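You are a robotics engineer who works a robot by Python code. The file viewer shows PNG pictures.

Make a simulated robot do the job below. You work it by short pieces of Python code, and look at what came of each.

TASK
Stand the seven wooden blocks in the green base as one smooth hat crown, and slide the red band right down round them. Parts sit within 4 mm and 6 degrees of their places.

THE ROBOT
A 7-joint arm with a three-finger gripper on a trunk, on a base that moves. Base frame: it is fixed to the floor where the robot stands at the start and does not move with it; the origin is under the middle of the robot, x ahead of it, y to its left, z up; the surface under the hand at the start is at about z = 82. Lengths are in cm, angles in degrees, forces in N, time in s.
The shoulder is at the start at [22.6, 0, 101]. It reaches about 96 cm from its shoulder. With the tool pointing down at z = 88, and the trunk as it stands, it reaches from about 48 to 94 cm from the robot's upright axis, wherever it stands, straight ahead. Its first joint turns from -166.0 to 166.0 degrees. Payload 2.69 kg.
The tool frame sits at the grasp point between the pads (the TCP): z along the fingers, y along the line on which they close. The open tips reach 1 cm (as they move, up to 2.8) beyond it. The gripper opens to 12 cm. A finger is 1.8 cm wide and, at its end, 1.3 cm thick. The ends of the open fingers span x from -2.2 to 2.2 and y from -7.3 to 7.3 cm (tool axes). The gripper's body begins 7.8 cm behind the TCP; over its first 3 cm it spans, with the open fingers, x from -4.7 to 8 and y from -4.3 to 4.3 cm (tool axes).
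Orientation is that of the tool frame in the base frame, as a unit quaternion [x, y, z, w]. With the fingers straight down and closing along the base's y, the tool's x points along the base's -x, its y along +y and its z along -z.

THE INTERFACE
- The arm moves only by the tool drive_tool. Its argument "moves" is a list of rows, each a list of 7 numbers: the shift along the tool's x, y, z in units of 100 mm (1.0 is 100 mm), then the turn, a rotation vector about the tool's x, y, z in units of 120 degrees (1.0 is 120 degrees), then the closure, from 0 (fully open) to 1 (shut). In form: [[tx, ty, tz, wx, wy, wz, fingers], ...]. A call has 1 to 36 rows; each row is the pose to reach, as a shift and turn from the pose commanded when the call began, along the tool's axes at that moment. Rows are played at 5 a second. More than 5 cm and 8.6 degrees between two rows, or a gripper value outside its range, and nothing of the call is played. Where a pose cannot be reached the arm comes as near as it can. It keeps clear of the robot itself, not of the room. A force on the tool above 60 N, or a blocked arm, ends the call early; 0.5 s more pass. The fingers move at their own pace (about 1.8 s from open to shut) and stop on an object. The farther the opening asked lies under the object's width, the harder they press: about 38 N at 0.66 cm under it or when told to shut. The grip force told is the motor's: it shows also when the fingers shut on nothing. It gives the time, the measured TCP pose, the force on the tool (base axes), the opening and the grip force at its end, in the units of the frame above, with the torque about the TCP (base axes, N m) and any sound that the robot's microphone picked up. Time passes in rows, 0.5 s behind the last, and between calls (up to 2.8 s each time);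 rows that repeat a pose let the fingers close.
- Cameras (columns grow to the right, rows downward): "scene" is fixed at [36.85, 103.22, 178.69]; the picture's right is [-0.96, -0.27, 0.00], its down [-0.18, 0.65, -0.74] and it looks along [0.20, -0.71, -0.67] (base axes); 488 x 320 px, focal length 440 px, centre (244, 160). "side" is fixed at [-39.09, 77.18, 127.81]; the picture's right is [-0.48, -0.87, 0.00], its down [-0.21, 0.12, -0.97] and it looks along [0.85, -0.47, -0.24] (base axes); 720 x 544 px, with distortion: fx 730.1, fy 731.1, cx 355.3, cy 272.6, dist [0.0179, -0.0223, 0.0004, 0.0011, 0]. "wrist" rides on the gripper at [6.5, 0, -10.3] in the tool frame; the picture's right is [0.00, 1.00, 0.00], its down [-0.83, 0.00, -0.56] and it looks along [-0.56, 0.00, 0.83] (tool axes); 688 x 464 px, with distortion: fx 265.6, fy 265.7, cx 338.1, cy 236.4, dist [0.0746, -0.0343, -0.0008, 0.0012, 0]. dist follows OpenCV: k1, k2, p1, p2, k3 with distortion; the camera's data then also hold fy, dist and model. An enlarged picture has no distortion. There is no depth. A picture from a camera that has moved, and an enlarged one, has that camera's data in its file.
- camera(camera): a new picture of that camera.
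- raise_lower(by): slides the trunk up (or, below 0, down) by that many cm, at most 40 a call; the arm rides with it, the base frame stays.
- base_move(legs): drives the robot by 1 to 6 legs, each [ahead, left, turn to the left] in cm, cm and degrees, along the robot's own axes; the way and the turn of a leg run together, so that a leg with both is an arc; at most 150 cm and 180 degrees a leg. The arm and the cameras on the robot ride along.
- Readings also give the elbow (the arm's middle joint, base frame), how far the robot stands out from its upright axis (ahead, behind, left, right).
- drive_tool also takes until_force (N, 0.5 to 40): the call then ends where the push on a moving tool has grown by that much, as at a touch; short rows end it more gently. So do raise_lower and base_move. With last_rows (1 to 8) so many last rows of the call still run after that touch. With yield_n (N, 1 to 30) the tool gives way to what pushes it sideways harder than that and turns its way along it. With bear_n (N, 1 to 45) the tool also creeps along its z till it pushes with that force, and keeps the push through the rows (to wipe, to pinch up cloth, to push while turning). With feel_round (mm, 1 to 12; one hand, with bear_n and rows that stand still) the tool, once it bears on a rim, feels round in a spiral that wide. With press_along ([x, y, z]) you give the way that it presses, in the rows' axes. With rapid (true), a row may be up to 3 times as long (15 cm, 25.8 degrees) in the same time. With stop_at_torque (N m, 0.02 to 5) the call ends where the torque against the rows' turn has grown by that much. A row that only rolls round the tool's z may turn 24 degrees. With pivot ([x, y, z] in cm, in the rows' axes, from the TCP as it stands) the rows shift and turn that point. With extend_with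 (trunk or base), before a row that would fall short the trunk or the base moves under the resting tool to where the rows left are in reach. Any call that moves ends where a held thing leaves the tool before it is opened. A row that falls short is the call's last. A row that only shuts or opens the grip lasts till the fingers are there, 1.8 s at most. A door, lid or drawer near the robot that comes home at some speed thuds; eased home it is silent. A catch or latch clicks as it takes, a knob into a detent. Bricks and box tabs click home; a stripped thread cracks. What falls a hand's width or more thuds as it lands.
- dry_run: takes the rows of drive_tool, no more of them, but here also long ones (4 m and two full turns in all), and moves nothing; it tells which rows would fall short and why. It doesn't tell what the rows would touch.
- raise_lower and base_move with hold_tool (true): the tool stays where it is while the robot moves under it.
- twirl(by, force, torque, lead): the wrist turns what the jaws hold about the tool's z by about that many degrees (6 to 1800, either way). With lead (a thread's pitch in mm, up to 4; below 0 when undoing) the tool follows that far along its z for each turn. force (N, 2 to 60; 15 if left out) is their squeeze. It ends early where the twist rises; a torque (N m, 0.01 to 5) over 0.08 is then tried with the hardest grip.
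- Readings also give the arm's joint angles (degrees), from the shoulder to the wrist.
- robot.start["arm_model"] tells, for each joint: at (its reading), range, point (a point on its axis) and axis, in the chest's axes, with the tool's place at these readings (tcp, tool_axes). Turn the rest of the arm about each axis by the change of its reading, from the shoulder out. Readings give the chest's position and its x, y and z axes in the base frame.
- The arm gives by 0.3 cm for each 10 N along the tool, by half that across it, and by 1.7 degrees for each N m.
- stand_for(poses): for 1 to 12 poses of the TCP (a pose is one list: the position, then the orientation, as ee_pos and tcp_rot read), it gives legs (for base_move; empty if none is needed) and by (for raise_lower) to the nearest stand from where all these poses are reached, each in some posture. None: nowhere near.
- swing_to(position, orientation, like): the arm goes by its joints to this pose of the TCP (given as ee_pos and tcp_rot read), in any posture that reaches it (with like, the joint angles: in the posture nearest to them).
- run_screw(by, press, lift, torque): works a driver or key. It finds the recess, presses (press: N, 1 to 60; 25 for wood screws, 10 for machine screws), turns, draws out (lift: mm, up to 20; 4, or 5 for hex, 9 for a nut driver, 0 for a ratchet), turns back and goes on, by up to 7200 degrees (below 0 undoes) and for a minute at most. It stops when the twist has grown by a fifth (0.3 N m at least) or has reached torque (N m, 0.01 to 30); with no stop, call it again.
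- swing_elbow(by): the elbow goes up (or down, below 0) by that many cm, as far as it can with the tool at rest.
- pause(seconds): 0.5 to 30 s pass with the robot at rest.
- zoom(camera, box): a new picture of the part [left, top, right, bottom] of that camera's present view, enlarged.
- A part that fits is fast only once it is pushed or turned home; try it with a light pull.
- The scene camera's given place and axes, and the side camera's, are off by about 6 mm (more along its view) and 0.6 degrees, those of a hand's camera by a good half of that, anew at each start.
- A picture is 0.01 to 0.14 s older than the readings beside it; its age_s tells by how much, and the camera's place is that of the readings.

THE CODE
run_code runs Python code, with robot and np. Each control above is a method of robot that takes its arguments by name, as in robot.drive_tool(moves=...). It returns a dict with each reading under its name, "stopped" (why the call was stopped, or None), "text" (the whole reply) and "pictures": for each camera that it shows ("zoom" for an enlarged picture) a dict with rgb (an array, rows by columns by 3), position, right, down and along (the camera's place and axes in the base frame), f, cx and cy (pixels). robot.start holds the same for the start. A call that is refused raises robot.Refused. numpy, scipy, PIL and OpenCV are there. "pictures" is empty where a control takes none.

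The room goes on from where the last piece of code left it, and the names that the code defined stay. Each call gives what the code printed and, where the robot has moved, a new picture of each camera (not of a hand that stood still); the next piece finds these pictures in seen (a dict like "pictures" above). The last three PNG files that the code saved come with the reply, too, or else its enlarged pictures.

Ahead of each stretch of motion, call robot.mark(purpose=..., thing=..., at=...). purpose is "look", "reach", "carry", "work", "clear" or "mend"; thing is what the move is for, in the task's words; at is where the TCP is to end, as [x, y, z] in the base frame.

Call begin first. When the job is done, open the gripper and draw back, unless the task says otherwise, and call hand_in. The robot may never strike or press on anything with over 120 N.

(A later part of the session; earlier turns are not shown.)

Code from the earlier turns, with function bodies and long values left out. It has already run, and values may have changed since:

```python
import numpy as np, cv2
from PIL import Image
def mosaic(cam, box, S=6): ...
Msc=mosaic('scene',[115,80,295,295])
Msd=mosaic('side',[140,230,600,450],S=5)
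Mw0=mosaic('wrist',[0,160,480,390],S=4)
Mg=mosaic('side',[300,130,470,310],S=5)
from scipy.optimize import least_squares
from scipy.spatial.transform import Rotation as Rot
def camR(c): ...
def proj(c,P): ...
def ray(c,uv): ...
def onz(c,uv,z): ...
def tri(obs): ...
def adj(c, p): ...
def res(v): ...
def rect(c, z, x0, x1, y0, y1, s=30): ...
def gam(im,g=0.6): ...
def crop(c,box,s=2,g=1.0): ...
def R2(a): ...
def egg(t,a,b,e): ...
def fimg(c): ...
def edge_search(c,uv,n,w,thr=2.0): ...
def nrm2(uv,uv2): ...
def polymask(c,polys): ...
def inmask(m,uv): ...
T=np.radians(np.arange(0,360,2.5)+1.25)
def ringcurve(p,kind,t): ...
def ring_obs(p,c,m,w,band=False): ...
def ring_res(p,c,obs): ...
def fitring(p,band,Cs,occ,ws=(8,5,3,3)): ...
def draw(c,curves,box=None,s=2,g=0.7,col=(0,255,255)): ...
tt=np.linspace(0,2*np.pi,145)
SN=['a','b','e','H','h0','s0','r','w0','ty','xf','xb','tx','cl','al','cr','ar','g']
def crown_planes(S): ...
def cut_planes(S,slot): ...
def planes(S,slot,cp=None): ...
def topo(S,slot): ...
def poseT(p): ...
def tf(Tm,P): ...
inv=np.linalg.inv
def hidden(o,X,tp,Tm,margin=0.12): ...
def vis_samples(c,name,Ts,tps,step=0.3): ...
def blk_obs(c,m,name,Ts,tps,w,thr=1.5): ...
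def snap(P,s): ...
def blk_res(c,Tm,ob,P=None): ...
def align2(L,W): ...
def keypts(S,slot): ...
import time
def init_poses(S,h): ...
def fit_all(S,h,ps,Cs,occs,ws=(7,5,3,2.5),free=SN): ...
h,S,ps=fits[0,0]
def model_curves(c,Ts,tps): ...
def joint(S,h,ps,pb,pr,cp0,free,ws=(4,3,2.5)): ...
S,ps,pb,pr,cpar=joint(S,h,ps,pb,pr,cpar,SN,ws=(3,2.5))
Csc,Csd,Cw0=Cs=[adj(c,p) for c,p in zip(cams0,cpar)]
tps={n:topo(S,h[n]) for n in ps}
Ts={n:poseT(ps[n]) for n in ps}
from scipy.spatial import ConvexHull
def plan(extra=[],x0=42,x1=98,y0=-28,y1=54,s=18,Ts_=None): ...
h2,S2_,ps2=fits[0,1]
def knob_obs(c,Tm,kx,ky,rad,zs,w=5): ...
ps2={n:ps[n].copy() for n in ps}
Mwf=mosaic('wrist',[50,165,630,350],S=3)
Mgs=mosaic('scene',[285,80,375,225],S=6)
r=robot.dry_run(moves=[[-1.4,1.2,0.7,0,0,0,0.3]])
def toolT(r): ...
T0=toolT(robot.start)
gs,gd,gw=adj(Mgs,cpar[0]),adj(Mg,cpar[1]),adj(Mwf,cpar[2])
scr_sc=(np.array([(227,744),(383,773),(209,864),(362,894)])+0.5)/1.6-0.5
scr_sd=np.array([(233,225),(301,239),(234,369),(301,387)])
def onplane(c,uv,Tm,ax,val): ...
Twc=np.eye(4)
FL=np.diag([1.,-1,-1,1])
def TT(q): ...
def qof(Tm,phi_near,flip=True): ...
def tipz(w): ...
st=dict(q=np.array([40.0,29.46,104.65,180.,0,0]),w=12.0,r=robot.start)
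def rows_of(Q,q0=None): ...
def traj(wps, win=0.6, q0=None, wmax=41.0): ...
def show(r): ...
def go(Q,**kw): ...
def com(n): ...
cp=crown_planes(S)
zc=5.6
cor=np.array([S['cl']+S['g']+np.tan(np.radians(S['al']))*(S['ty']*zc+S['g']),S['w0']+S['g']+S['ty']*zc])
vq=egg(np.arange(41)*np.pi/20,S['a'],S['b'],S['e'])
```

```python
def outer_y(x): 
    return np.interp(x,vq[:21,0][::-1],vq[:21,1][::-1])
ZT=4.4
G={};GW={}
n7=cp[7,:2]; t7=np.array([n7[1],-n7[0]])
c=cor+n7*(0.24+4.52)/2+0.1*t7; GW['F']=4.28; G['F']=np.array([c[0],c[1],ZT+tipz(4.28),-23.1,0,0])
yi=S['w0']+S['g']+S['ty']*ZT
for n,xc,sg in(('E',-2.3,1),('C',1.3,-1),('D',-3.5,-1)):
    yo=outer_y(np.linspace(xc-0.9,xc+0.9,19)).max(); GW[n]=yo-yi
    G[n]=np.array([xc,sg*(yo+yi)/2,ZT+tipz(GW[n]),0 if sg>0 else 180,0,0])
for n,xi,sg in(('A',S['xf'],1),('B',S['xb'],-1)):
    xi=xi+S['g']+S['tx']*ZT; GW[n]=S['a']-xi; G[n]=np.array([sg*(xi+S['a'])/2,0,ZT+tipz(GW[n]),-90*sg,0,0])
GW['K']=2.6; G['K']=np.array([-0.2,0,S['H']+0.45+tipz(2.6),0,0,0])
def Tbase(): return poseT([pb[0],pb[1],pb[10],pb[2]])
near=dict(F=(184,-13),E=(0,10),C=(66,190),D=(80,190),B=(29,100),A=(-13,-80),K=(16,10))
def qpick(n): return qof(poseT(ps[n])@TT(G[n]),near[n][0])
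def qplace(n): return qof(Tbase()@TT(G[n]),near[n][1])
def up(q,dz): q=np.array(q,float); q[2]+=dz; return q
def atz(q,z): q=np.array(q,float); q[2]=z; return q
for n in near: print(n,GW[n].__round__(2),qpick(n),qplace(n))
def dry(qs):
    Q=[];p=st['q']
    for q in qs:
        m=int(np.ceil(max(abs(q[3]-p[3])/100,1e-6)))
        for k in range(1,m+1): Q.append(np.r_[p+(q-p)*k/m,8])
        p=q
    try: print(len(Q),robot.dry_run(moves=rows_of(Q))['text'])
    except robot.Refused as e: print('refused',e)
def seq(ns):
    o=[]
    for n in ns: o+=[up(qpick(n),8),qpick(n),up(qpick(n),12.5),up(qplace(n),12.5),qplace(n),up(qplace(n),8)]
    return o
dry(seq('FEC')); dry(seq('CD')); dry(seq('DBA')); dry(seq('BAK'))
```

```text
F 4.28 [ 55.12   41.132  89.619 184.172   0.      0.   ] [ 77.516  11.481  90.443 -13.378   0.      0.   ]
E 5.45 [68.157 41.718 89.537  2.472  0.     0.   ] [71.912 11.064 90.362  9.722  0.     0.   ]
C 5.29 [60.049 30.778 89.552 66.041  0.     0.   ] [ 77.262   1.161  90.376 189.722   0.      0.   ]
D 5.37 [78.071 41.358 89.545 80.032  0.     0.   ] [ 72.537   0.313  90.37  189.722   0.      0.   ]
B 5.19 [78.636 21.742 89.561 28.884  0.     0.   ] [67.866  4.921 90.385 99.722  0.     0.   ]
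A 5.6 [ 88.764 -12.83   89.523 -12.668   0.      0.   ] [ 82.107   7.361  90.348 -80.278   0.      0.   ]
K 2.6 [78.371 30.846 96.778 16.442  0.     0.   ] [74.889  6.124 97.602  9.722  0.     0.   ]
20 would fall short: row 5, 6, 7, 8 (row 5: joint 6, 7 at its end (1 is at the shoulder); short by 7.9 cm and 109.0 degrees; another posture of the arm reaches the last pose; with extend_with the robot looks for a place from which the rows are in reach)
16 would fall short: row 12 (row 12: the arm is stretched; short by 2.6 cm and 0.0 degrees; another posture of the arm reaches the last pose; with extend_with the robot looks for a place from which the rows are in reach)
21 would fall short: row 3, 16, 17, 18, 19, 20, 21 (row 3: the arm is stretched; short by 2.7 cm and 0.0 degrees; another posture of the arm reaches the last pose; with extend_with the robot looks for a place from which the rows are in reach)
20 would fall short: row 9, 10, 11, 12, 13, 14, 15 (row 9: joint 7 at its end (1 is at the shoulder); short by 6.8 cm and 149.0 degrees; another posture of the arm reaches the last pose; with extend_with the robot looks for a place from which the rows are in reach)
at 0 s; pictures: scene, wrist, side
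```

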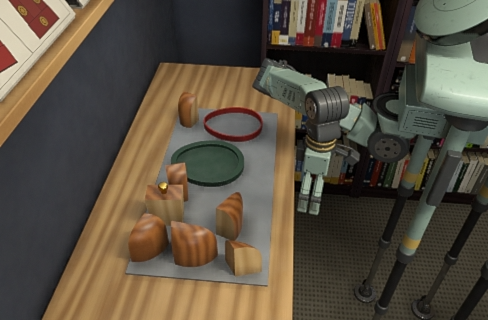

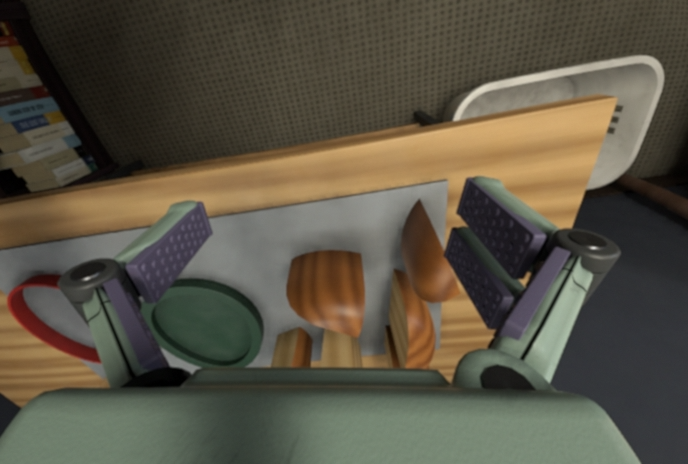

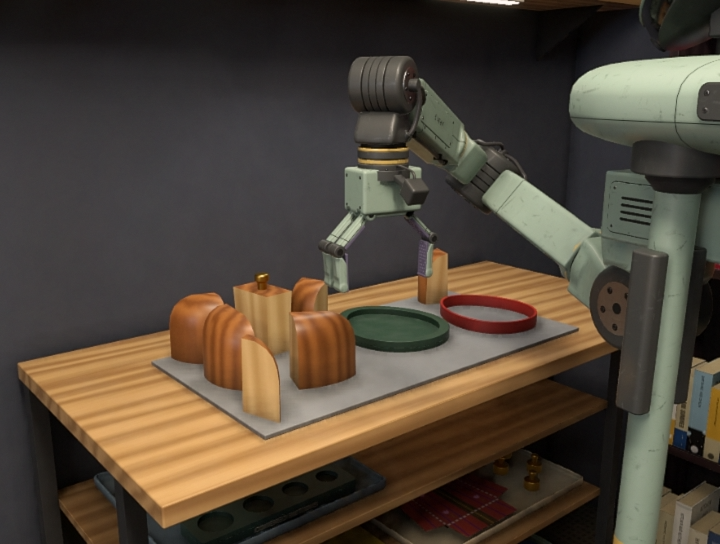

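```python
def rows_of(Q,q0=None):
    Ti=inv(TT(st['q'] if q0 is None else q0)); rows=[]; prev=np.zeros(3)
    for q in Q:
        D=Ti@TT(q[:6]); rv=np.degrees(Rot.from_matrix(D[:3,:3]).as_rotvec()); a=np.linalg.norm(rv)
        if a>1e-6:
            alt=rv/a*(a-360)
            if np.linalg.norm(alt-prev)<np.linalg.norm(rv-prev): rv=alt
        prev=rv
        rows.append([float(a) for a in np.r_[D[:3,3]/10,rv/120,np.clip(1-q[6]/12,0,1)]])
    return rows
dry(seq('FEC')); dry(seq('DBA')); dry(seq('BAK'))
for dz in (0,4,6,7,8,9): dry([up(qpick('E'),8),up(qpick('D'),dz)])
for dz in (0,4,6,8,10): dry([up(qplace('B'),8),up(qpick('A'),dz)])
print(onz(Csd,(np.array([(18,362),(164,513),(487,261),(620,345)])-[140,230])*5,81.9))
```

```text
20 every row is in reach
21 would fall short: row 3 (row 3: the arm is stretched; short by 2.7 cm and 0.0 degrees; another posture of the arm reaches the last pose; with extend_with the robot looks for a place from which the rows are in reach)
20 every row is in reach
3 every row is in reach
3 every row is in reach
3 every row is in reach
3 every row is in reach
3 every row is in reach
3 every row is in reach
3 every row is in reach
3 every row is in reach
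3 every row is in reach
3 every row is in reach
3 every row is in reach
[[ 93.628  70.316  81.9  ]
 [ 34.953  60.428  81.9  ]
 [114.345 -49.314  81.9  ]
 [ 48.909 -27.465  81.9  ]]
at 0 s; pictures: scene, wrist, side
```

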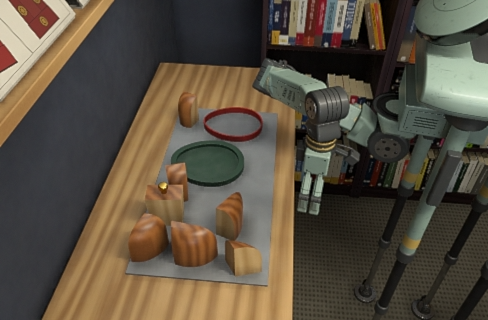

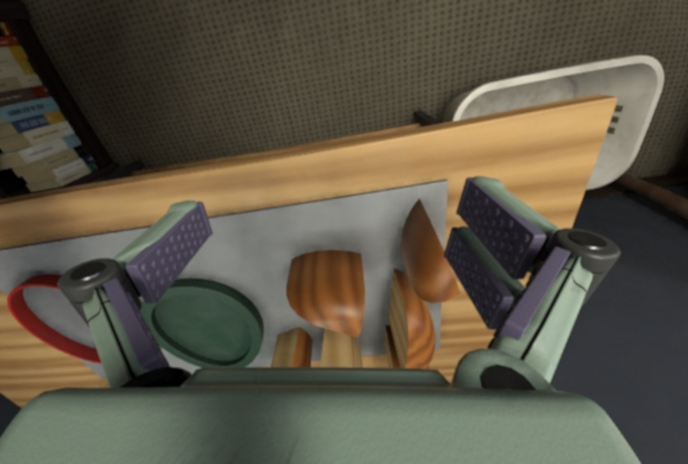

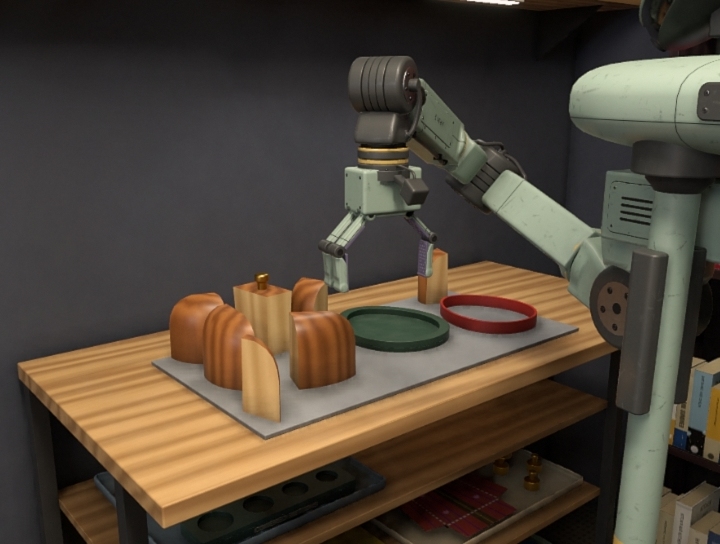

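```python
THING=dict(F='wooden block (front left)',E='wooden block (back left)',C='wooden block (front right)',D='wooden block (back right)',B='wooden block (wide end)',A='wooden block (narrow end)',K='wooden block (middle, with knob)')
def mark(p,thing,q): robot.mark(purpose=p,thing=THING.get(thing,thing),at=[float(round(a,2)) for a in q[:3]])
q=qpick('F'); q[1]+=0.2
mark('reach','F',q)
Q=traj([(atz(q,98.5)+[-0.5,-0.4,0,0,0,0],8,18),(atz(q,97.0),8,8)])
r=go(Q)
```

```text
{'stopped': None, 'time': 2.4, 'ee_pos': [55.51, 41.44, 97.08], 'ft_force': [1.0, 0.0, -0.1], 'wrist_torque': [0.0, 0.0, -0.02], 'gripper_width': 8.07, 'gripper_force': 0.0, 'joint angles': [-4.8, 107.5, -78.5, 88.7, -72.5, 101.5, -87.1], 'elbow': [56.29, 6.32, 112.51]} []
meas-cmd [ 0.39   0.108  0.08  -0.044 -0.225 -0.123]
at 2 s; pictures: scene, wrist, side
```

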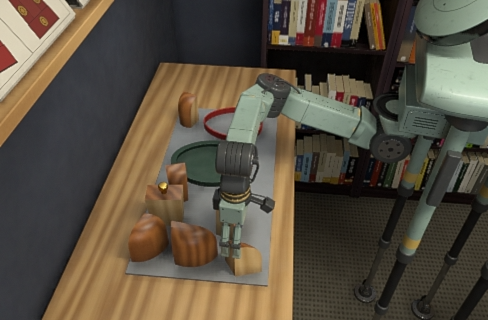

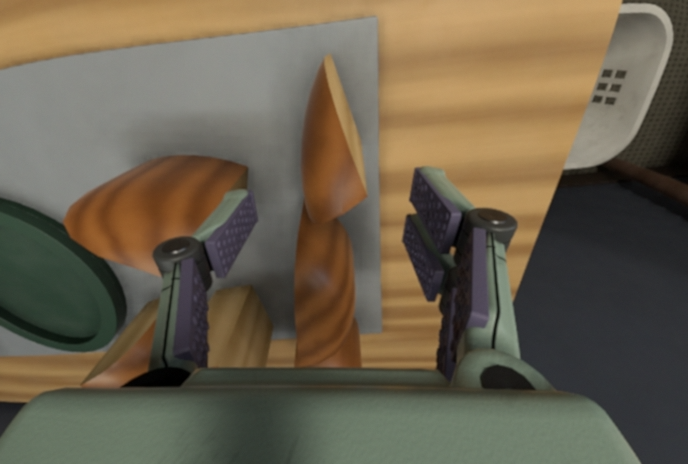

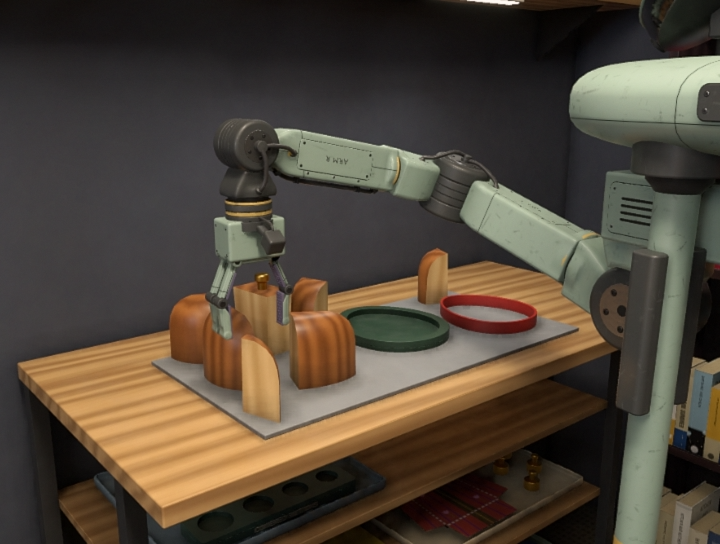

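```python
rc=robot.camera(camera='wrist'); print({k:v for k,v in rc.items() if k!='pictures'})
def camT(c):
    Tm=np.eye(4); Tm[:3,:3]=camR(c).T; Tm[:3,3]=c['position']; return Tm
Xg=inv(T0)@camT(Mw0)
print(r['pictures'].keys())
for p in (r['pictures'].get('wrist'),seen['wrist'],rc['pictures']['wrist']):
    if p: print(p['position'],qof(camT(p)@inv(Xg),184)-st['q'])
W1=mosaic('wrist',[0,10,460,380],S=3)
def boxaround(cam,P,pad=6):
    b=robot.start['pictures'][cam]; i=['scene','side'].index(cam); uv=proj(adj(b,cpar[i]),P); H,W=b['rgb'].shape[:2]
    return [int(max(uv[:,0].min()-pad,0)),int(max(uv[:,1].min()-pad,0)),int(min(uv[:,0].max()+pad,W)),int(min(uv[:,1].max()+pad,H))]
T1=camT(W1)@inv(Xg)
gb=np.array([[x,y,z] for x in(-5,5) for y in(-7,7) for z in(-18,8)])
S1=mosaic('scene',boxaround('scene',tf(T1,gb))); D1=mosaic('side',boxaround('side',tf(T1,gb)),S=5)
scr=np.array([[-1.71,4.2,-12.64],[1.71,4.2,-12.64],[-1.71,4.2,-9.02],[1.71,4.2,-9.02]])
def circ(r,z): return np.c_[r*np.cos(tt),r*np.sin(tt),np.full(len(tt),z)]
cur=[tf(T1,scr[[0,1,3,2,0]])]+[tf(T1,circ(3.2,z)) for z in(-16,-15.6,-14.6,-14.2)]
a,b=draw(adj(S1,cpar[0]),cur,s=1.5,g=1),draw(adj(D1,cpar[1]),cur,s=1.5,g=1)
Image.fromarray(a).save('c1.png');Image.fromarray(b).save('c2.png')
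c=adj(W1,cpar[2]); Image.fromarray(draw(c,model_curves(c,Ts,tps),s=1,g=0.8)).save('c3.png')
```

```text
{'stopped': None, 'text': 'taken', 'taken': ''}
dict_keys([])
[ 48.84  41.11 107.27] [ 0.246  0.071  0.056 -0.354 -0.127 -0.236]
[ 48.84  41.11 107.27] [ 0.246  0.071  0.056 -0.354 -0.127 -0.236]
at 2 s; pictures: c1.png, c2.png, c3.png
```

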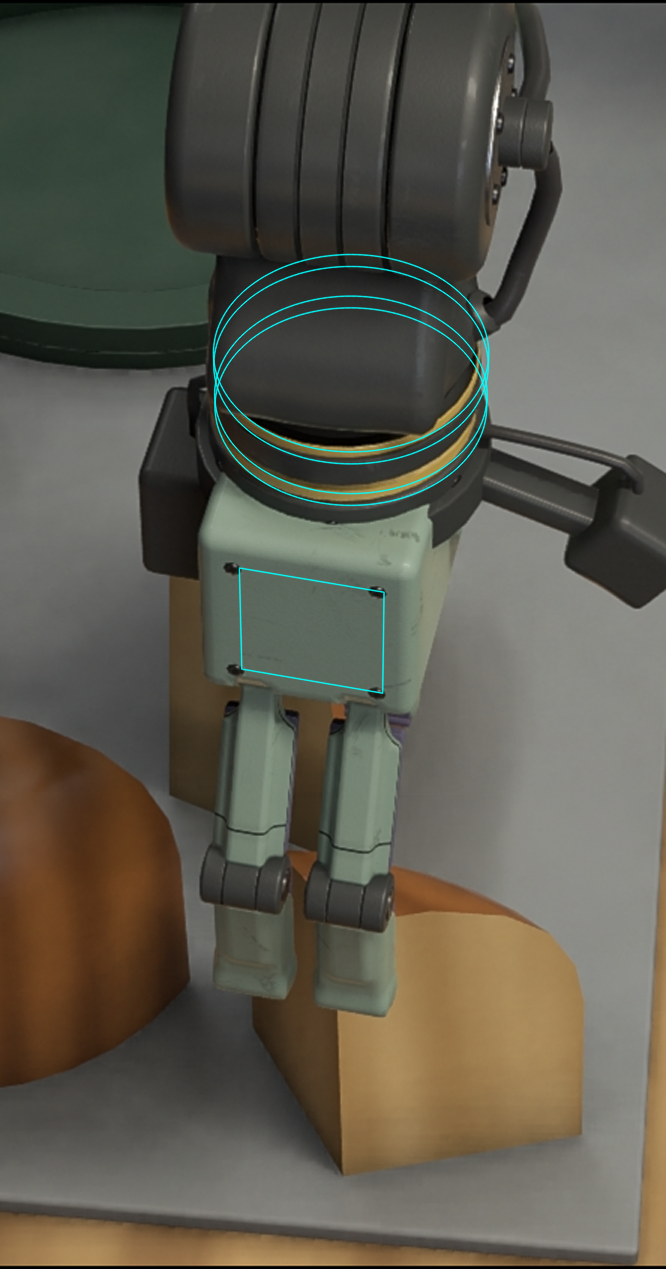

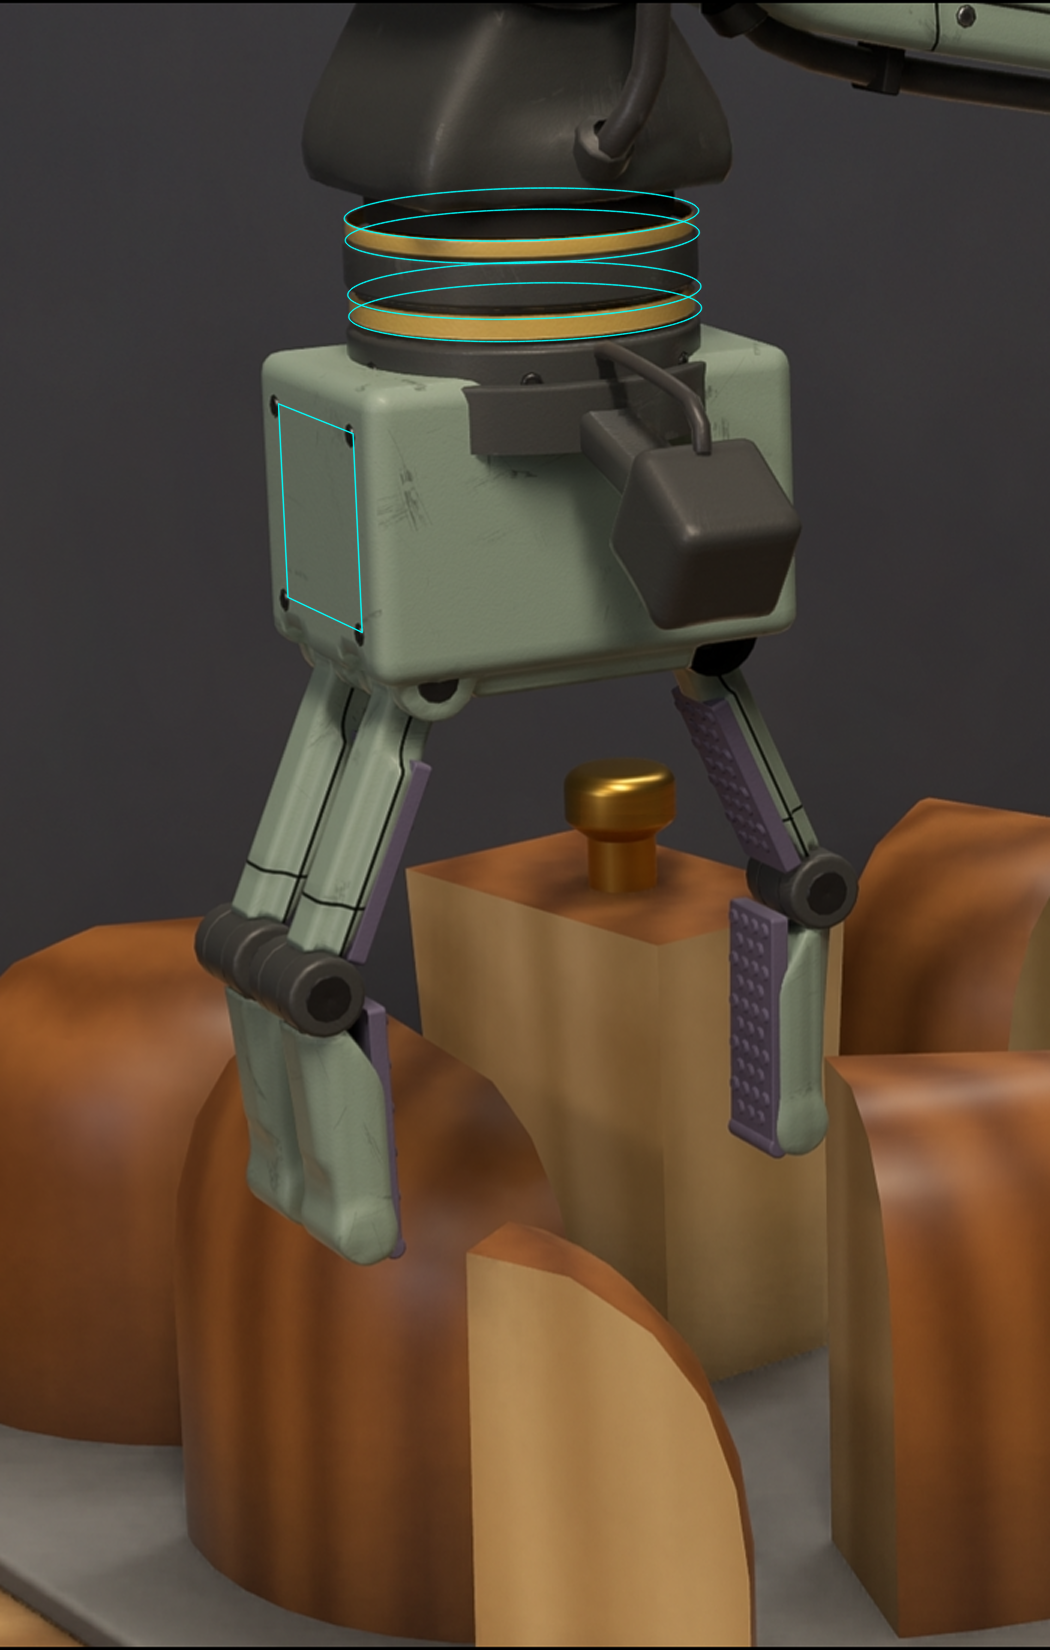

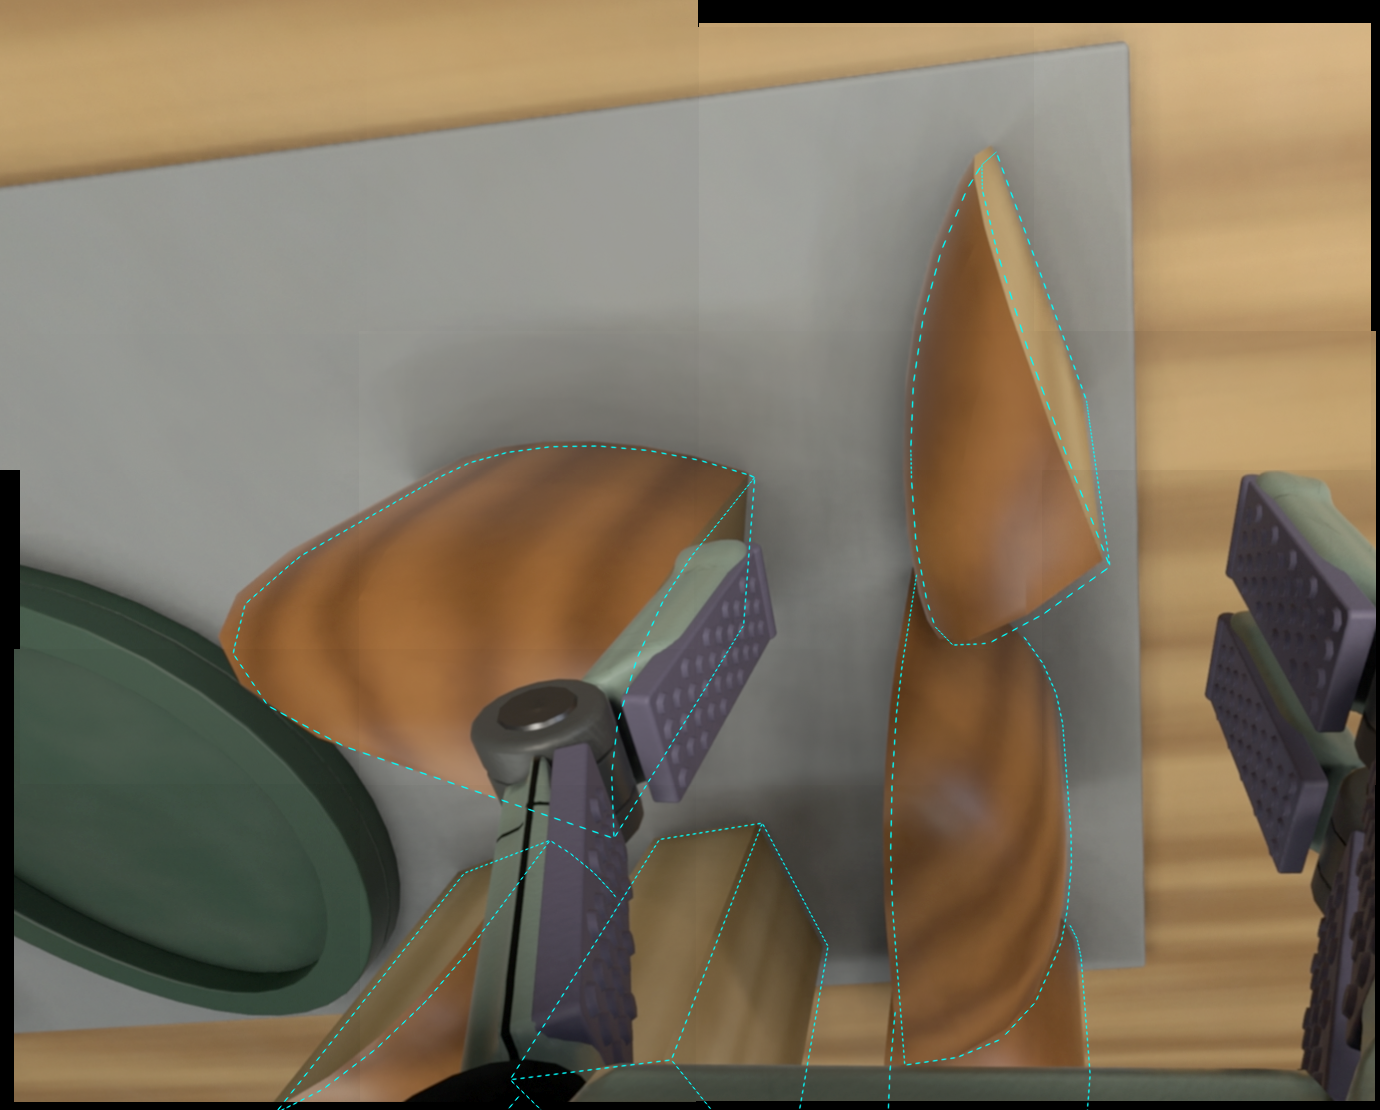

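```python
def dT(p):
    Tm=np.eye(4); Tm[:3,3]=p[:3]; Tm[:3,:3]=Rot.from_rotvec(np.radians(p[3:6])).as_matrix(); return Tm
def logT(Tm): return np.r_[Tm[:3,3],np.degrees(Rot.from_matrix(Tm[:3,:3]).as_rotvec())]
def setcam(c,Tm):
    fimg(c); c2=dict(c); c2['position']=Tm[:3,3].copy(); c2['right'],c2['down'],c2['along']=Tm[:3,:3].T; return c2
def proj(c,P):
    q=(np.atleast_2d(P)-c['position'])@np.array([c['right'],c['down'],c['along']]).T
    return np.c_[c['f']*q[:,0]/q[:,2]+c['cx'],c['f']*q[:,1]/q[:,2]+c['cy']]
def box8(x,y,z): return np.array([[a,b,c] for a in x for b in y for c in z],float)
def grip_parts(w,m=0.0):
    hw=w/2; tz=tipz(w); kz=tz-4.98; P=[]
    for sg,xs in((1,(0.4,2.2)),(1,(-2.2,-0.4)),(-1,(-0.9,0.9))):
        xs=(xs[0]-m,xs[1]+m)
        P.append(box8(xs,(sg*(hw-m),sg*(hw+1.35+m)),(kz,tz+m)))
        P.append(np.vstack([box8((xs[0]-0.15,xs[1]+0.15),(sg*(hw+0.4),sg*(hw+2.25+m)),(kz-0.85-m,kz+0.85+m)),box8(xs,(sg*(hw+1.3),),(kz+2.5,))]))
        P.append(np.vstack([box8(xs,(sg*(hw+0.2-m),sg*(hw+2.1+m)),(kz,)),box8(xs,(sg*(1.8-m),sg*(3.9+m)),(-7.9,))]))
    P.append(box8((-2.6-m,2.6+m),(-4.3-m,4.3+m),(-13.6,-7.7+m)))
    P.append(box8((-2.2-m,2.2+m),(-3.9-m,3.9+m),(-8,-7.0+m)))
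    return P
EXTRA=[box8((-4.8,-2),(-2.5,2.5),(-14,-9)),box8((2,10),(-2,2),(-14.5,-9.3)),box8((-5,5),(-5,5),(-28,-13))]
def gmask(c,Tt,w,wrist,elbow=None,m=0.15):
    M=np.zeros(c['rgb'].shape[:2],np.uint8); parts=[tf(Tt,p) for p in grip_parts(w,m)+([] if wrist else EXTRA)]
    if elbow is not None and not wrist:
        b=box8((-4.5,4.5),(-4.5,4.5),(-4.5,4.5)); wr=tf(Tt,[0,0,-23.5])[0]
        parts+=[np.vstack([b+wr,b+elbow]),np.vstack([b+elbow,b+[22.5,0,101]])]
    for P in parts:
        d=(P-c['position'])@np.array(c['along'])
        if wrist and d.min()<0.5:
            Pl=tf(inv(Tt),P); Pl[:,2]=np.maximum(Pl[:,2],-11); P=tf(Tt,Pl)
        uv=np.clip(proj(c,P),-2e4,2e4); cv2.fillConvexPoly(M,cv2.convexHull(np.round(uv).astype(np.int32)),1)
    M|=cv2.dilate((c['rgb'].max(2)==0).astype(np.uint8),np.ones((15,15),np.uint8))
    return M
def knobmask(M,c,TK):
    P=tf(TK,np.vstack([circ(1.45,13.95),circ(1.45,12.4),circ(0.95,11.1)])+[-0.2,0,0])
    if (((P-c['position'])@np.array(c['along']))>0.5).all(): cv2.fillConvexPoly(M,cv2.convexHull(np.round(np.clip(proj(c,P),-2e4,2e4)).astype(np.int32)),1)
    return M
def blob(c,uv,rad):
    g=c['rgb'].astype(float).mean(2); uv=np.array(uv,float)
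    for it in range(3):
        x0,y0=np.round(uv).astype(int); p=g[y0-rad:y0+rad+1,x0-rad:x0+rad+1]; bg=np.median(p); m=(p<bg*0.72).astype(np.uint8)
        n,lab,stt,cen=cv2.connectedComponentsWithStats(m)
        if n<2: return None
        k=1+np.argmin(np.linalg.norm(cen[1:]-rad,axis=1)+100*(stt[1:,4]<15)); hl=cv2.convexHull(np.argwhere(lab==k)[:,::-1].astype(np.int32)); mm=np.zeros_like(m); cv2.fillConvexPoly(mm,hl,1)
        uv=np.argwhere(mm)[:,::-1].mean(0)+[x0-rad,y0-rad]
    return uv
Tsc0,Tsd0=camT(Msc),camT(Msd)
Xn=np.eye(4); Xn[:3,3]=[6.5,0,-10.3]; Xn[:3,:3]=camR(dict(right=[0,1,0],down=[-0.831,0,-0.556],along=[-0.556,0,0.831])).T
PAR=dict(sc=cpar[0].copy(),sd=cpar[1].copy(),X=logT(inv(Xn)@inv(T0)@camT(Cw0)),shape=np.array([S[k] for k in SN]),zf=np.array([ps['K'][2]]),pb=pb.copy(),pr=pr.copy(),
         scr=np.array([1.71,4.2,-12.64,-9.02]),yr=np.array([3.2,-16,-15.65,-14.55,-14.2]))
for n in ps: PAR['p'+n]=ps[n][[0,1,3]].copy()
ST=[]
def objT(P,key):
    p=P[key]
    if key[0]=='p': return poseT([p[0],p[1],P['zf'][0],p[2]])
    if key[0]=='q': return poseT([p[0],p[1],P['pb'][10],p[2]])
    return poseT(p)
def stT(P,i): return ST[i]['T']@dT(P['t%d'%i])
def viewcam(P,i,kind,c):
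    return setcam(c,{'sc':lambda:Tsc0@dT(P['sc']),'sd':lambda:Tsd0@dT(P['sd']),'w':lambda:stT(P,i)@Xn@dT(P['X'])}[kind]())
def yring(P,k,t): return np.c_[P['yr'][0]*np.cos(t),P['yr'][0]*np.sin(t),np.full(len(t),P['yr'][k])]
def observe(P,i,wd):
    s=ST[i]; Ts_={n:objT(P,k) for n,k in s['obj'].items()}; Tt=stT(P,i); s['obs']=[]
    for kind,c0 in s['views']:
        c=viewcam(P,i,kind,c0); M=knobmask(gmask(c,Tt,s['w'],kind=='w',s['elbow']),c,Ts_['K']); w=wd*(1.5 if kind=='w' else 1); o={}
        Mb=M.copy()
        if s.get('maskfn'): s['maskfn'](Mb,c,P)
        for n in Ts_:
            ob=blk_obs(c,Mb,n,Ts_,tps,w)
            if len(ob[0]) and s['obj'][n][0]!='p':   # hidden by the base's rim?
                X=tf(Ts_[n],ob[0][:,2:5]); zt_=P['pb'][11]+0.1; t=np.clip((zt_-X[:,2])/(c['position'][2]-X[:,2]),0,1); Y=X+(c['position']-X)*t[:,None]
                L=(Y[:,:2]-P['pb'][:2])@R2(P['pb'][2]); u=L[:,0]/P['pb'][3]; rr_=u**2+(L[:,1]/P['pb'][4]/(1-P['pb'][5]*u))**2
                ok=(t==0)|(rr_<0.97); ob=tuple(a[ok] for a in ob)
            if len(ob[0])>3: o[n]=ob
        for n in Ts_:
            X=tf(Ts_[n],tps[n]['V']); X=X[((X-c['position'])@c['along'])>0.5]
            if len(X)>2:
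                m=np.zeros_like(M); cv2.fillConvexPoly(m,cv2.convexHull(np.round(np.clip(proj(c,X),-2e4,2e4)).astype(np.int32)),1); M|=cv2.dilate(m,np.ones((13,13),np.uint8))
        for k,bd in(('pb',False),('pr',True)):
            if k in s.get('skip',()): continue
            if (((ringcurve(P[k],'ot',T)-c['position'])@c['along'])>1).all(): o[k]=ring_obs(P[k],c,M|Mb,w,bd)
        if kind!='w':
            yo=[]; t=T[::2]
            for k in (1,2,3,4):
                X=tf(Tt,yring(P,k,t)); no=(X-tf(Tt,[0,0,P['yr'][k]]))/3.2; vd=c['position']-X; vd[:,2]=0; vd/=np.linalg.norm(vd,axis=1)[:,None]
                uv=proj(c,X); n=nrm2(uv,proj(c,tf(Tt,yring(P,k,t+0.01)))); e,ok,g=edge_search(c,uv,n,min(w,3.5),6); ok&=(no*vd).sum(1)>0.2
                if kind=='sc' and k==1: ok[:]=False
                yo.append((k,t[ok],e[ok],n[ok]))
            o['yr']=yo
            X=tf(Tt,screws(P)); vd=c['position']-X[0]; vd/=np.linalg.norm(vd); so=[]
            for j,x in enumerate(X):
                if (Tt[:3,1]@vd)*(1 if j<4 else -1)>0.35:
                    uv=proj(c,x)[0]; H,W=c['rgb'].shape[:2]
                    if 30<uv[0]<W-30 and 30<uv[1]<H-30:
                        b=blob(c,uv,11)
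                        if b is not None and np.linalg.norm(b-uv)<2*wd+2: so.append((j,b))
            o['scr']=so
        s['obs'].append(o)
def screws(P):
    a,b,c,d=P['scr']; return np.array([[x,y,z] for y in(b,-b) for z in(c,d) for x in(-a,a)])
def st_res(P,i,PL=None,split=False):
    s=ST[i]; Ts_={n:objT(P,k) for n,k in s['obj'].items()}; Tt=stT(P,i); R={}
    for vi,((kind,c0),o) in enumerate(zip(s['views'],s['obs'])):
        c=viewcam(P,i,kind,c0); wt=0.6 if kind=='w' else 1
        for k,ob in o.items():
            if k in Ts_: x=blk_res(c,Ts_[k],ob,PL[k] if PL else None)
            elif k in('pb','pr'): x=ring_res(P[k],c,ob)
            elif k=='yr': x=np.concatenate([((proj(c,tf(Tt,yring(P,j,t)))-e)*n).sum(1) if len(t) else [] for j,t,e,n in ob])
            else: x=np.tile(np.concatenate([proj(c,tf(Tt,screws(P)[j]))[0]-b for j,b in ob]+[[]]),4)
            if len(x): R[kind+str(vi)+k]=x*wt
    R['pri']=np.tile(P['t%d'%i]/np.array([.06,.06,.06,.15,.15,.15])/4,16)
    return R if split else np.concatenate(list(R.values()))
PADS=[(Mwf,12.0,[(464,113),(493,208),(1244,42),(1214,147),(1202,189),(1178,274)]),(W1,8.04,[(759,546),(776,634),(1243,477),(1226,574),(1221,615),(1205,694)])]
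PAR['pad']=np.array([0.,0,0,0,0.9])
def glob_res(P):
    r=[np.tile(np.r_[P['sc'],P['sd']]/np.tile([.4,.4,.7,.4,.4,.4],2)/4,16),np.tile(P['X']/np.array([.25,.25,.35,.3,.3,.3])/4,16),P['pad'][:4]/0.15]
    for k,(c,w,uv) in enumerate(PADS):
        hw=w/2+P['pad'][2*k]; z=tipz(w)+P['pad'][2*k+1]-0.05; f=P['pad'][4]
        X=np.array([[f,-hw,z],[-f,-hw,z],[1.3+f,hw,z],[1.3-f,hw,z],[-1.3+f,hw,z],[-1.3-f,hw,z]])
        r.append((proj(setcam(c,Xn@dT(P['X'])),X)-uv).ravel()*0.6)
    return np.concatenate(r)
def solve(keys,sts,wds=(3,),verbose=True,glob=True):
    global S,tps,pb,pr
    for wd in wds:
        for i in sts: observe(PAR,i,wd)
        sz=np.cumsum([0]+[len(PAR[k]) for k in keys])
        def un(v): return dict(PAR,**{k:v[a:b] for k,a,b in zip(keys,sz,sz[1:])})
        def rr(v):
            P=un(v); PL=None
            if 'shape' in keys:
                S2=dict(zip(SN,P['shape'])); cp=crown_planes(S2); PL={n:planes(S2,h[n],cp) for n in h}
            return np.concatenate([st_res(P,i,PL) for i in sts]+([glob_res(P)] if glob else []))
        s=least_squares(rr,np.concatenate([PAR[k] for k in keys]),loss='soft_l1',f_scale=0.5,x_scale='jac',max_nfev=14); PAR.update({k:np.array(a) for k,a in un(s.x).items()})
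        if 'shape' in keys: S=dict(zip(SN,PAR['shape'])); tps={n:topo(S,h[n]) for n in h}
    pb,pr=PAR['pb'],PAR['pr']
    for n in ps: p=PAR['p'+n]; ps[n]=np.array([p[0],p[1],PAR['zf'][0],p[2]])
    if verbose:
        for i in sts: print(i,PAR['t%d'%i],{k:(len(x),round(float(np.median(np.abs(x))),2)) for k,x in st_res(PAR,i,split=True).items()})
    return s
OBJ={n:'p'+n for n in ps}
def add_station(r,views,**kw):
    i=len(ST); ST.append(dict(T=toolT(r),w=r['gripper_width'],elbow=np.array(r['elbow']),views=views,obj=dict(OBJ),q=st['q'].copy(),**kw)); PAR['t%d'%i]=np.zeros(6); return i
add_station(robot.start,[('sc',Msc),('sd',Msd),('w',Mw0),('sc',Mgs),('sd',Mg)])
add_station(st['r'],[('sc',S1),('sd',D1),('w',W1)])
PAR['t0'][1]=-0.2; PAR['X']=logT(inv(Xn)@inv(stT(PAR,0))@camT(Cw0))
t0=time.time()
solve(['t1'],[1],(8,5,3))
ALL=lambda:[k for k in PAR]
s=solve(ALL(),[0,1],(3,2.5)); print(time.time()-t0)
for k in PAR: print(k,PAR[k])
```

```text
1 [-0.021 -0.077  0.025 -0.086  0.078  0.178] {'sc0C': (35, 0.03), 'sc0E': (65, 0.11), 'sc0F': (131, 0.15), 'sc0pb': (6, 0.15), 'sc0yr': (77, 1.08), 'sc0scr': (32, 1.64), 'sd1C': (111, 0.15), 'sd1D': (23, 0.11), 'sd1E': (88, 0.1), 'sd1F': (109, 0.28), 'sd1K': (98, 0.13), 'sd1B': (30, 0.29), 'sd1yr': (103, 0.59), 'sd1scr': (32, 2.01), 'w2C': (109, 0.21), 'w2E': (96, 0.21), 'w2F': (175, 0.37), 'w2K': (52, 0.16), 'w2pb': (132, 0.16), 'pri': (96, 0.14)}
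0 [-0.013 -0.032 -0.024 -0.038 -0.011 -0.113] {'sc0C': (199, 0.4), 'sc0D': (145, 0.61), 'sc0E': (160, 0.62), 'sc0F': (209, 0.36), 'sc0K': (189, 0.51), 'sc0A': (176, 0.35), 'sc0B': (88, 0.34), 'sc0pb': (279, 0.14), 'sc0pr': (246, 0.09), 'sd1C': (200, 0.47), 'sd1D': (92, 1.08), 'sd1E': (116, 0.63), 'sd1F': (172, 0.61), 'sd1K': (153, 1.18), 'sd1A': (126, 0.31), 'sd1B': (60, 0.8), 'sd1pb': (279, 0.22), 'sd1pr': (228, 0.11), 'w2C': (117, 0.36), 'w2E': (89, 0.24), 'w2F': (114, 0.26), 'w2pb': (63, 0.14), 'w2pr': (35, 0.12), 'sc3yr': (71, 0.09), 'sc3scr': (32, 0.08), 'sd4A': (127, 0.43), 'sd4B': (46, 0.54), 'sd4pb': (24, 0.55), 'sd4pr': (30, 0.13), 'sd4yr': (98, 0.09), 'sd4scr': (32, 0.05), 'pri': (96, 0.08)}
1 [ 0.026  0.033  0.026 -0.055  0.017  0.081] {'sc0C': (35, 0.35), 'sc0E': (65, 0.78), 'sc0F': (131, 0.32), 'sc0pb': (6, 0.18), 'sc0yr': (74, 0.15), 'sc0scr': (32, 0.06), 'sd1C': (110, 0.32), 'sd1D': (23, 0.33), 'sd1E': (86, 0.56), 'sd1F': (104, 0.83), 'sd1K': (97, 1.13), 'sd1B': (28, 0.98), 'sd1yr': (96, 0.08), 'sd1scr': (32, 0.11), 'w2C': (110, 0.36), 'w2E': (97, 0.3), 'w2F': (174, 0.2), 'w2K': (52, 0.2), 'w2pb': (133, 0.14), 'pri': (96, 0.11)}
13.521755456924438
sc [-0.406  0.033  0.099 -0.037  0.534 -0.418]
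sd [-0.121 -0.197  0.869 -0.234  0.047  0.068]
X [ 0.337 -0.02  -0.258  0.21   0.068 -0.437]
shape [  9.895   7.997   0.153  11.044   5.95    1.001   0.387   2.446   0.035   4.045   4.453   0.05    2.279 -16.669  -1.624  13.999   0.057]
zf [82.636]
pb [74.959  6.39   9.4    9.889  7.96   0.16  11.719  9.817  0.125 82.647 83.46  84.595]
pr [ 72.8   -14.986  10.457   9.954   8.043   0.147  10.357   8.429   0.142  82.638  82.643  85.026]
scr [  1.705   4.218 -12.761  -9.145]
yr [  3.122 -16.146 -15.833 -14.712 -14.361]
pC [  65.357   29.954 -113.99 ]
pD [ 82.589  37.064 -99.913]
pE [70.606 36.534  2.454]
pF [  55.802   47.03  -152.752]
pK [78.426 31.031 16.432]
pA [ 87.001 -19.465  77.278]
pB [ 82.022  15.495 -61.171]
pad [ 0.065  0.088  0.086 -0.014  0.896]
t0 [-0.013 -0.032 -0.024 -0.038 -0.011 -0.113]
t1 [ 0.026  0.033  0.026 -0.055  0.017  0.081]
at 2 s; pictures: none, as the robot has not moved
```

```python
def report(i):
    observe(PAR,i,2.5); print(i,PAR['t%d'%i],{k:(len(x),round(float(np.median(np.abs(x))),2)) for k,x in st_res(PAR,i,split=True).items()})
report(1)
def offs(i): return qof(stT(PAR,i),ST[i]['q'][3])-ST[i]['q']
qg=qpick('F'); print(qg,offs(1))
qc=qg-offs(1)
mark('reach','F',qg)
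Q=traj([(atz(qc,95.5),7.6,9),(qc,6.0,9)])
Q=np.vstack([Q]+[np.r_[qc,w] for w in (5.2,4.6,4.0,3.5,3.5)])
r=go(Q)
```

```text
1 [ 0.026  0.033  0.026 -0.055  0.017  0.081] {'sc0C': (34, 0.02), 'sc0E': (64, 0.13), 'sc0F': (128, 0.14), 'sc0pb': (8, 0.17), 'sc0yr': (72, 0.13), 'sc0scr': (32, 0.08), 'sd1C': (110, 0.1), 'sd1D': (22, 0.08), 'sd1E': (85, 0.08), 'sd1F': (103, 0.25), 'sd1K': (92, 0.08), 'sd1B': (26, 0.19), 'sd1yr': (96, 0.07), 'sd1scr': (32, 0.11), 'w2C': (107, 0.22), 'w2E': (89, 0.13), 'w2F': (172, 0.16), 'w2K': (45, 0.1), 'w2pb': (105, 0.14), 'pri': (96, 0.11)}
[ 55.089  41.222  89.924 184.148   0.      0.   ] [ 0.361  0.139  0.054 -0.125 -0.172 -0.102]
{'stopped': None, 'time': 6.2, 'ee_pos': [54.74, 41.35, 89.76], 'ft_force': [0.3, 0.2, -0.1], 'wrist_torque': [-0.02, 0.02, -0.02], 'gripper_width': 4.27, 'gripper_force': 35.5, 'joint angles': [-3.1, 102.2, -83.0, 95.2, -77.1, 95.6, -84.4], 'elbow': [57.25, 5.22, 108.82]} [('mean force', [0.08, 0.5, 0.36])]
meas-cmd [ 0.012  0.267 -0.11  -0.145 -0.065  0.131]
at 6 s; pictures: scene, wrist, side
```

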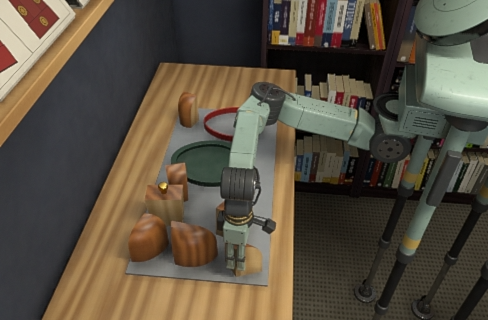

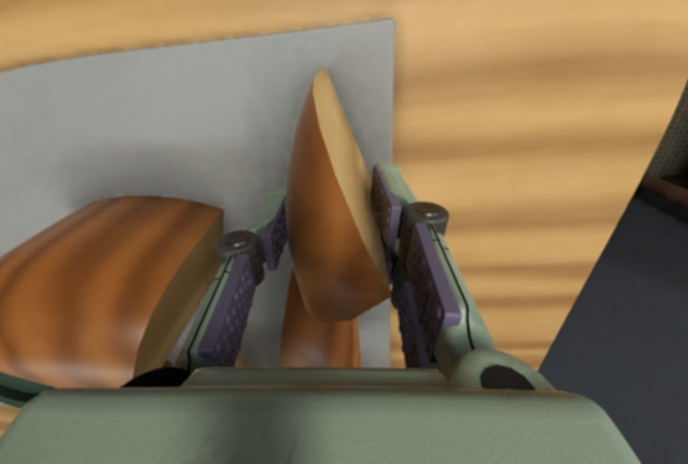

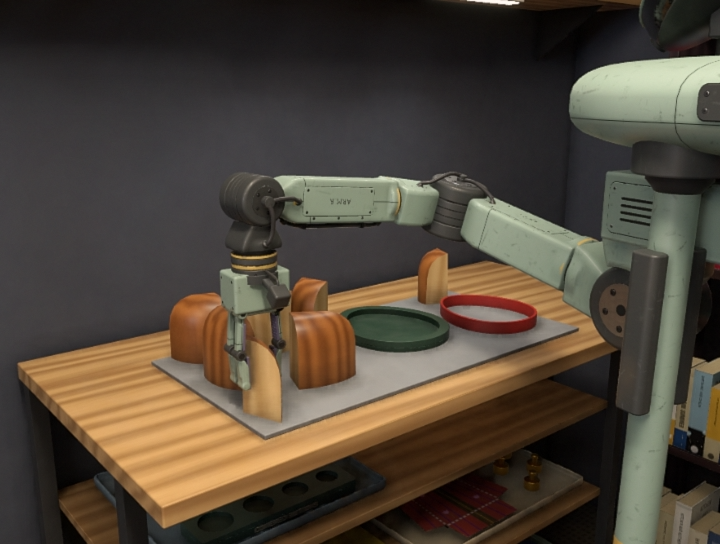

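```python
def snap_station(extraP=None,wbox=(120,20,570,380),**kw):
    r=st['r']; Tt=toolT(r); P=tf(Tt,gb)
    if extraP is not None: P=np.vstack([P,extraP])
    vs=[('sc',mosaic('scene',boxaround('scene',P))),('sd',mosaic('side',boxaround('side',P),S=5)),('w',mosaic('wrist',list(wbox),S=3))]
    return add_station(r,vs,**kw)
def overlay(i,s=1.2,band=True):
    Ts_={n:objT(PAR,k) for n,k in ST[i]['obj'].items()}; ims=[]
    for kind,c0 in ST[i]['views'][:3]:
        c=viewcam(PAR,i,kind,c0); cur=model_curves(c,Ts_,tps)+[ringcurve(PAR['pb'],k,np.array([t,t+0.02])) for k in('it','ot') for t in T[::2]]
        ims.append(draw(c,cur,s=s if kind!='w' else 1,g=0.8))
    Hh=max(a.shape[0] for a in ims[:2]); Image.fromarray(np.hstack([np.pad(a,((0,Hh-a.shape[0]),(0,0),(0,0))) for a in ims[:2]])).save('c1.png'); Image.fromarray(ims[2]).save('c2.png')
INH={}
def held_station(n,Tguess,extraP=None,wds=(9,5,3,2.5),**kw):
    i=len(ST); OBJ[n]='h%d'%i; PAR[OBJ[n]]=qof(Tguess,0,flip=False); snap_station(extraP,**kw)
    solve(['t%d'%i,OBJ[n]],[i],wds,glob=False)
    INH[n]=inv(objT(PAR,OBJ[n]))@stT(PAR,i)
    print('block',PAR[OBJ[n]],'tool in block',qof(INH[n],G[n][3]),'planned',G[n]); return i
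i=held_station('F',poseT(ps['F'])); overlay(i)
```

```text
2 [-0.068 -0.094 -0.071 -0.017 -0.166 -0.054] {'sc0C': (8, 0.11), 'sc0E': (58, 0.15), 'sc0F': (52, 0.26), 'sc0pb': (7, 0.1), 'sc0yr': (72, 0.14), 'sc0scr': (32, 0.09), 'sd1C': (111, 0.11), 'sd1D': (30, 0.07), 'sd1E': (74, 0.11), 'sd1F': (31, 0.18), 'sd1B': (28, 0.11), 'sd1yr': (100, 0.08), 'sd1scr': (32, 0.1), 'w2C': (57, 0.11), 'w2E': (12, 0.03), 'w2F': (68, 0.34), 'pri': (96, 0.28)}
block [  55.411   47.127   82.657 -150.024    0.116   -0.07 ] tool in block [  3.432   4.775   7.186 -25.794  -0.086  -0.111] planned [  3.293   4.837   7.288 -23.1     0.      0.   ]
at 6 s; pictures: c1.png, c2.png
```

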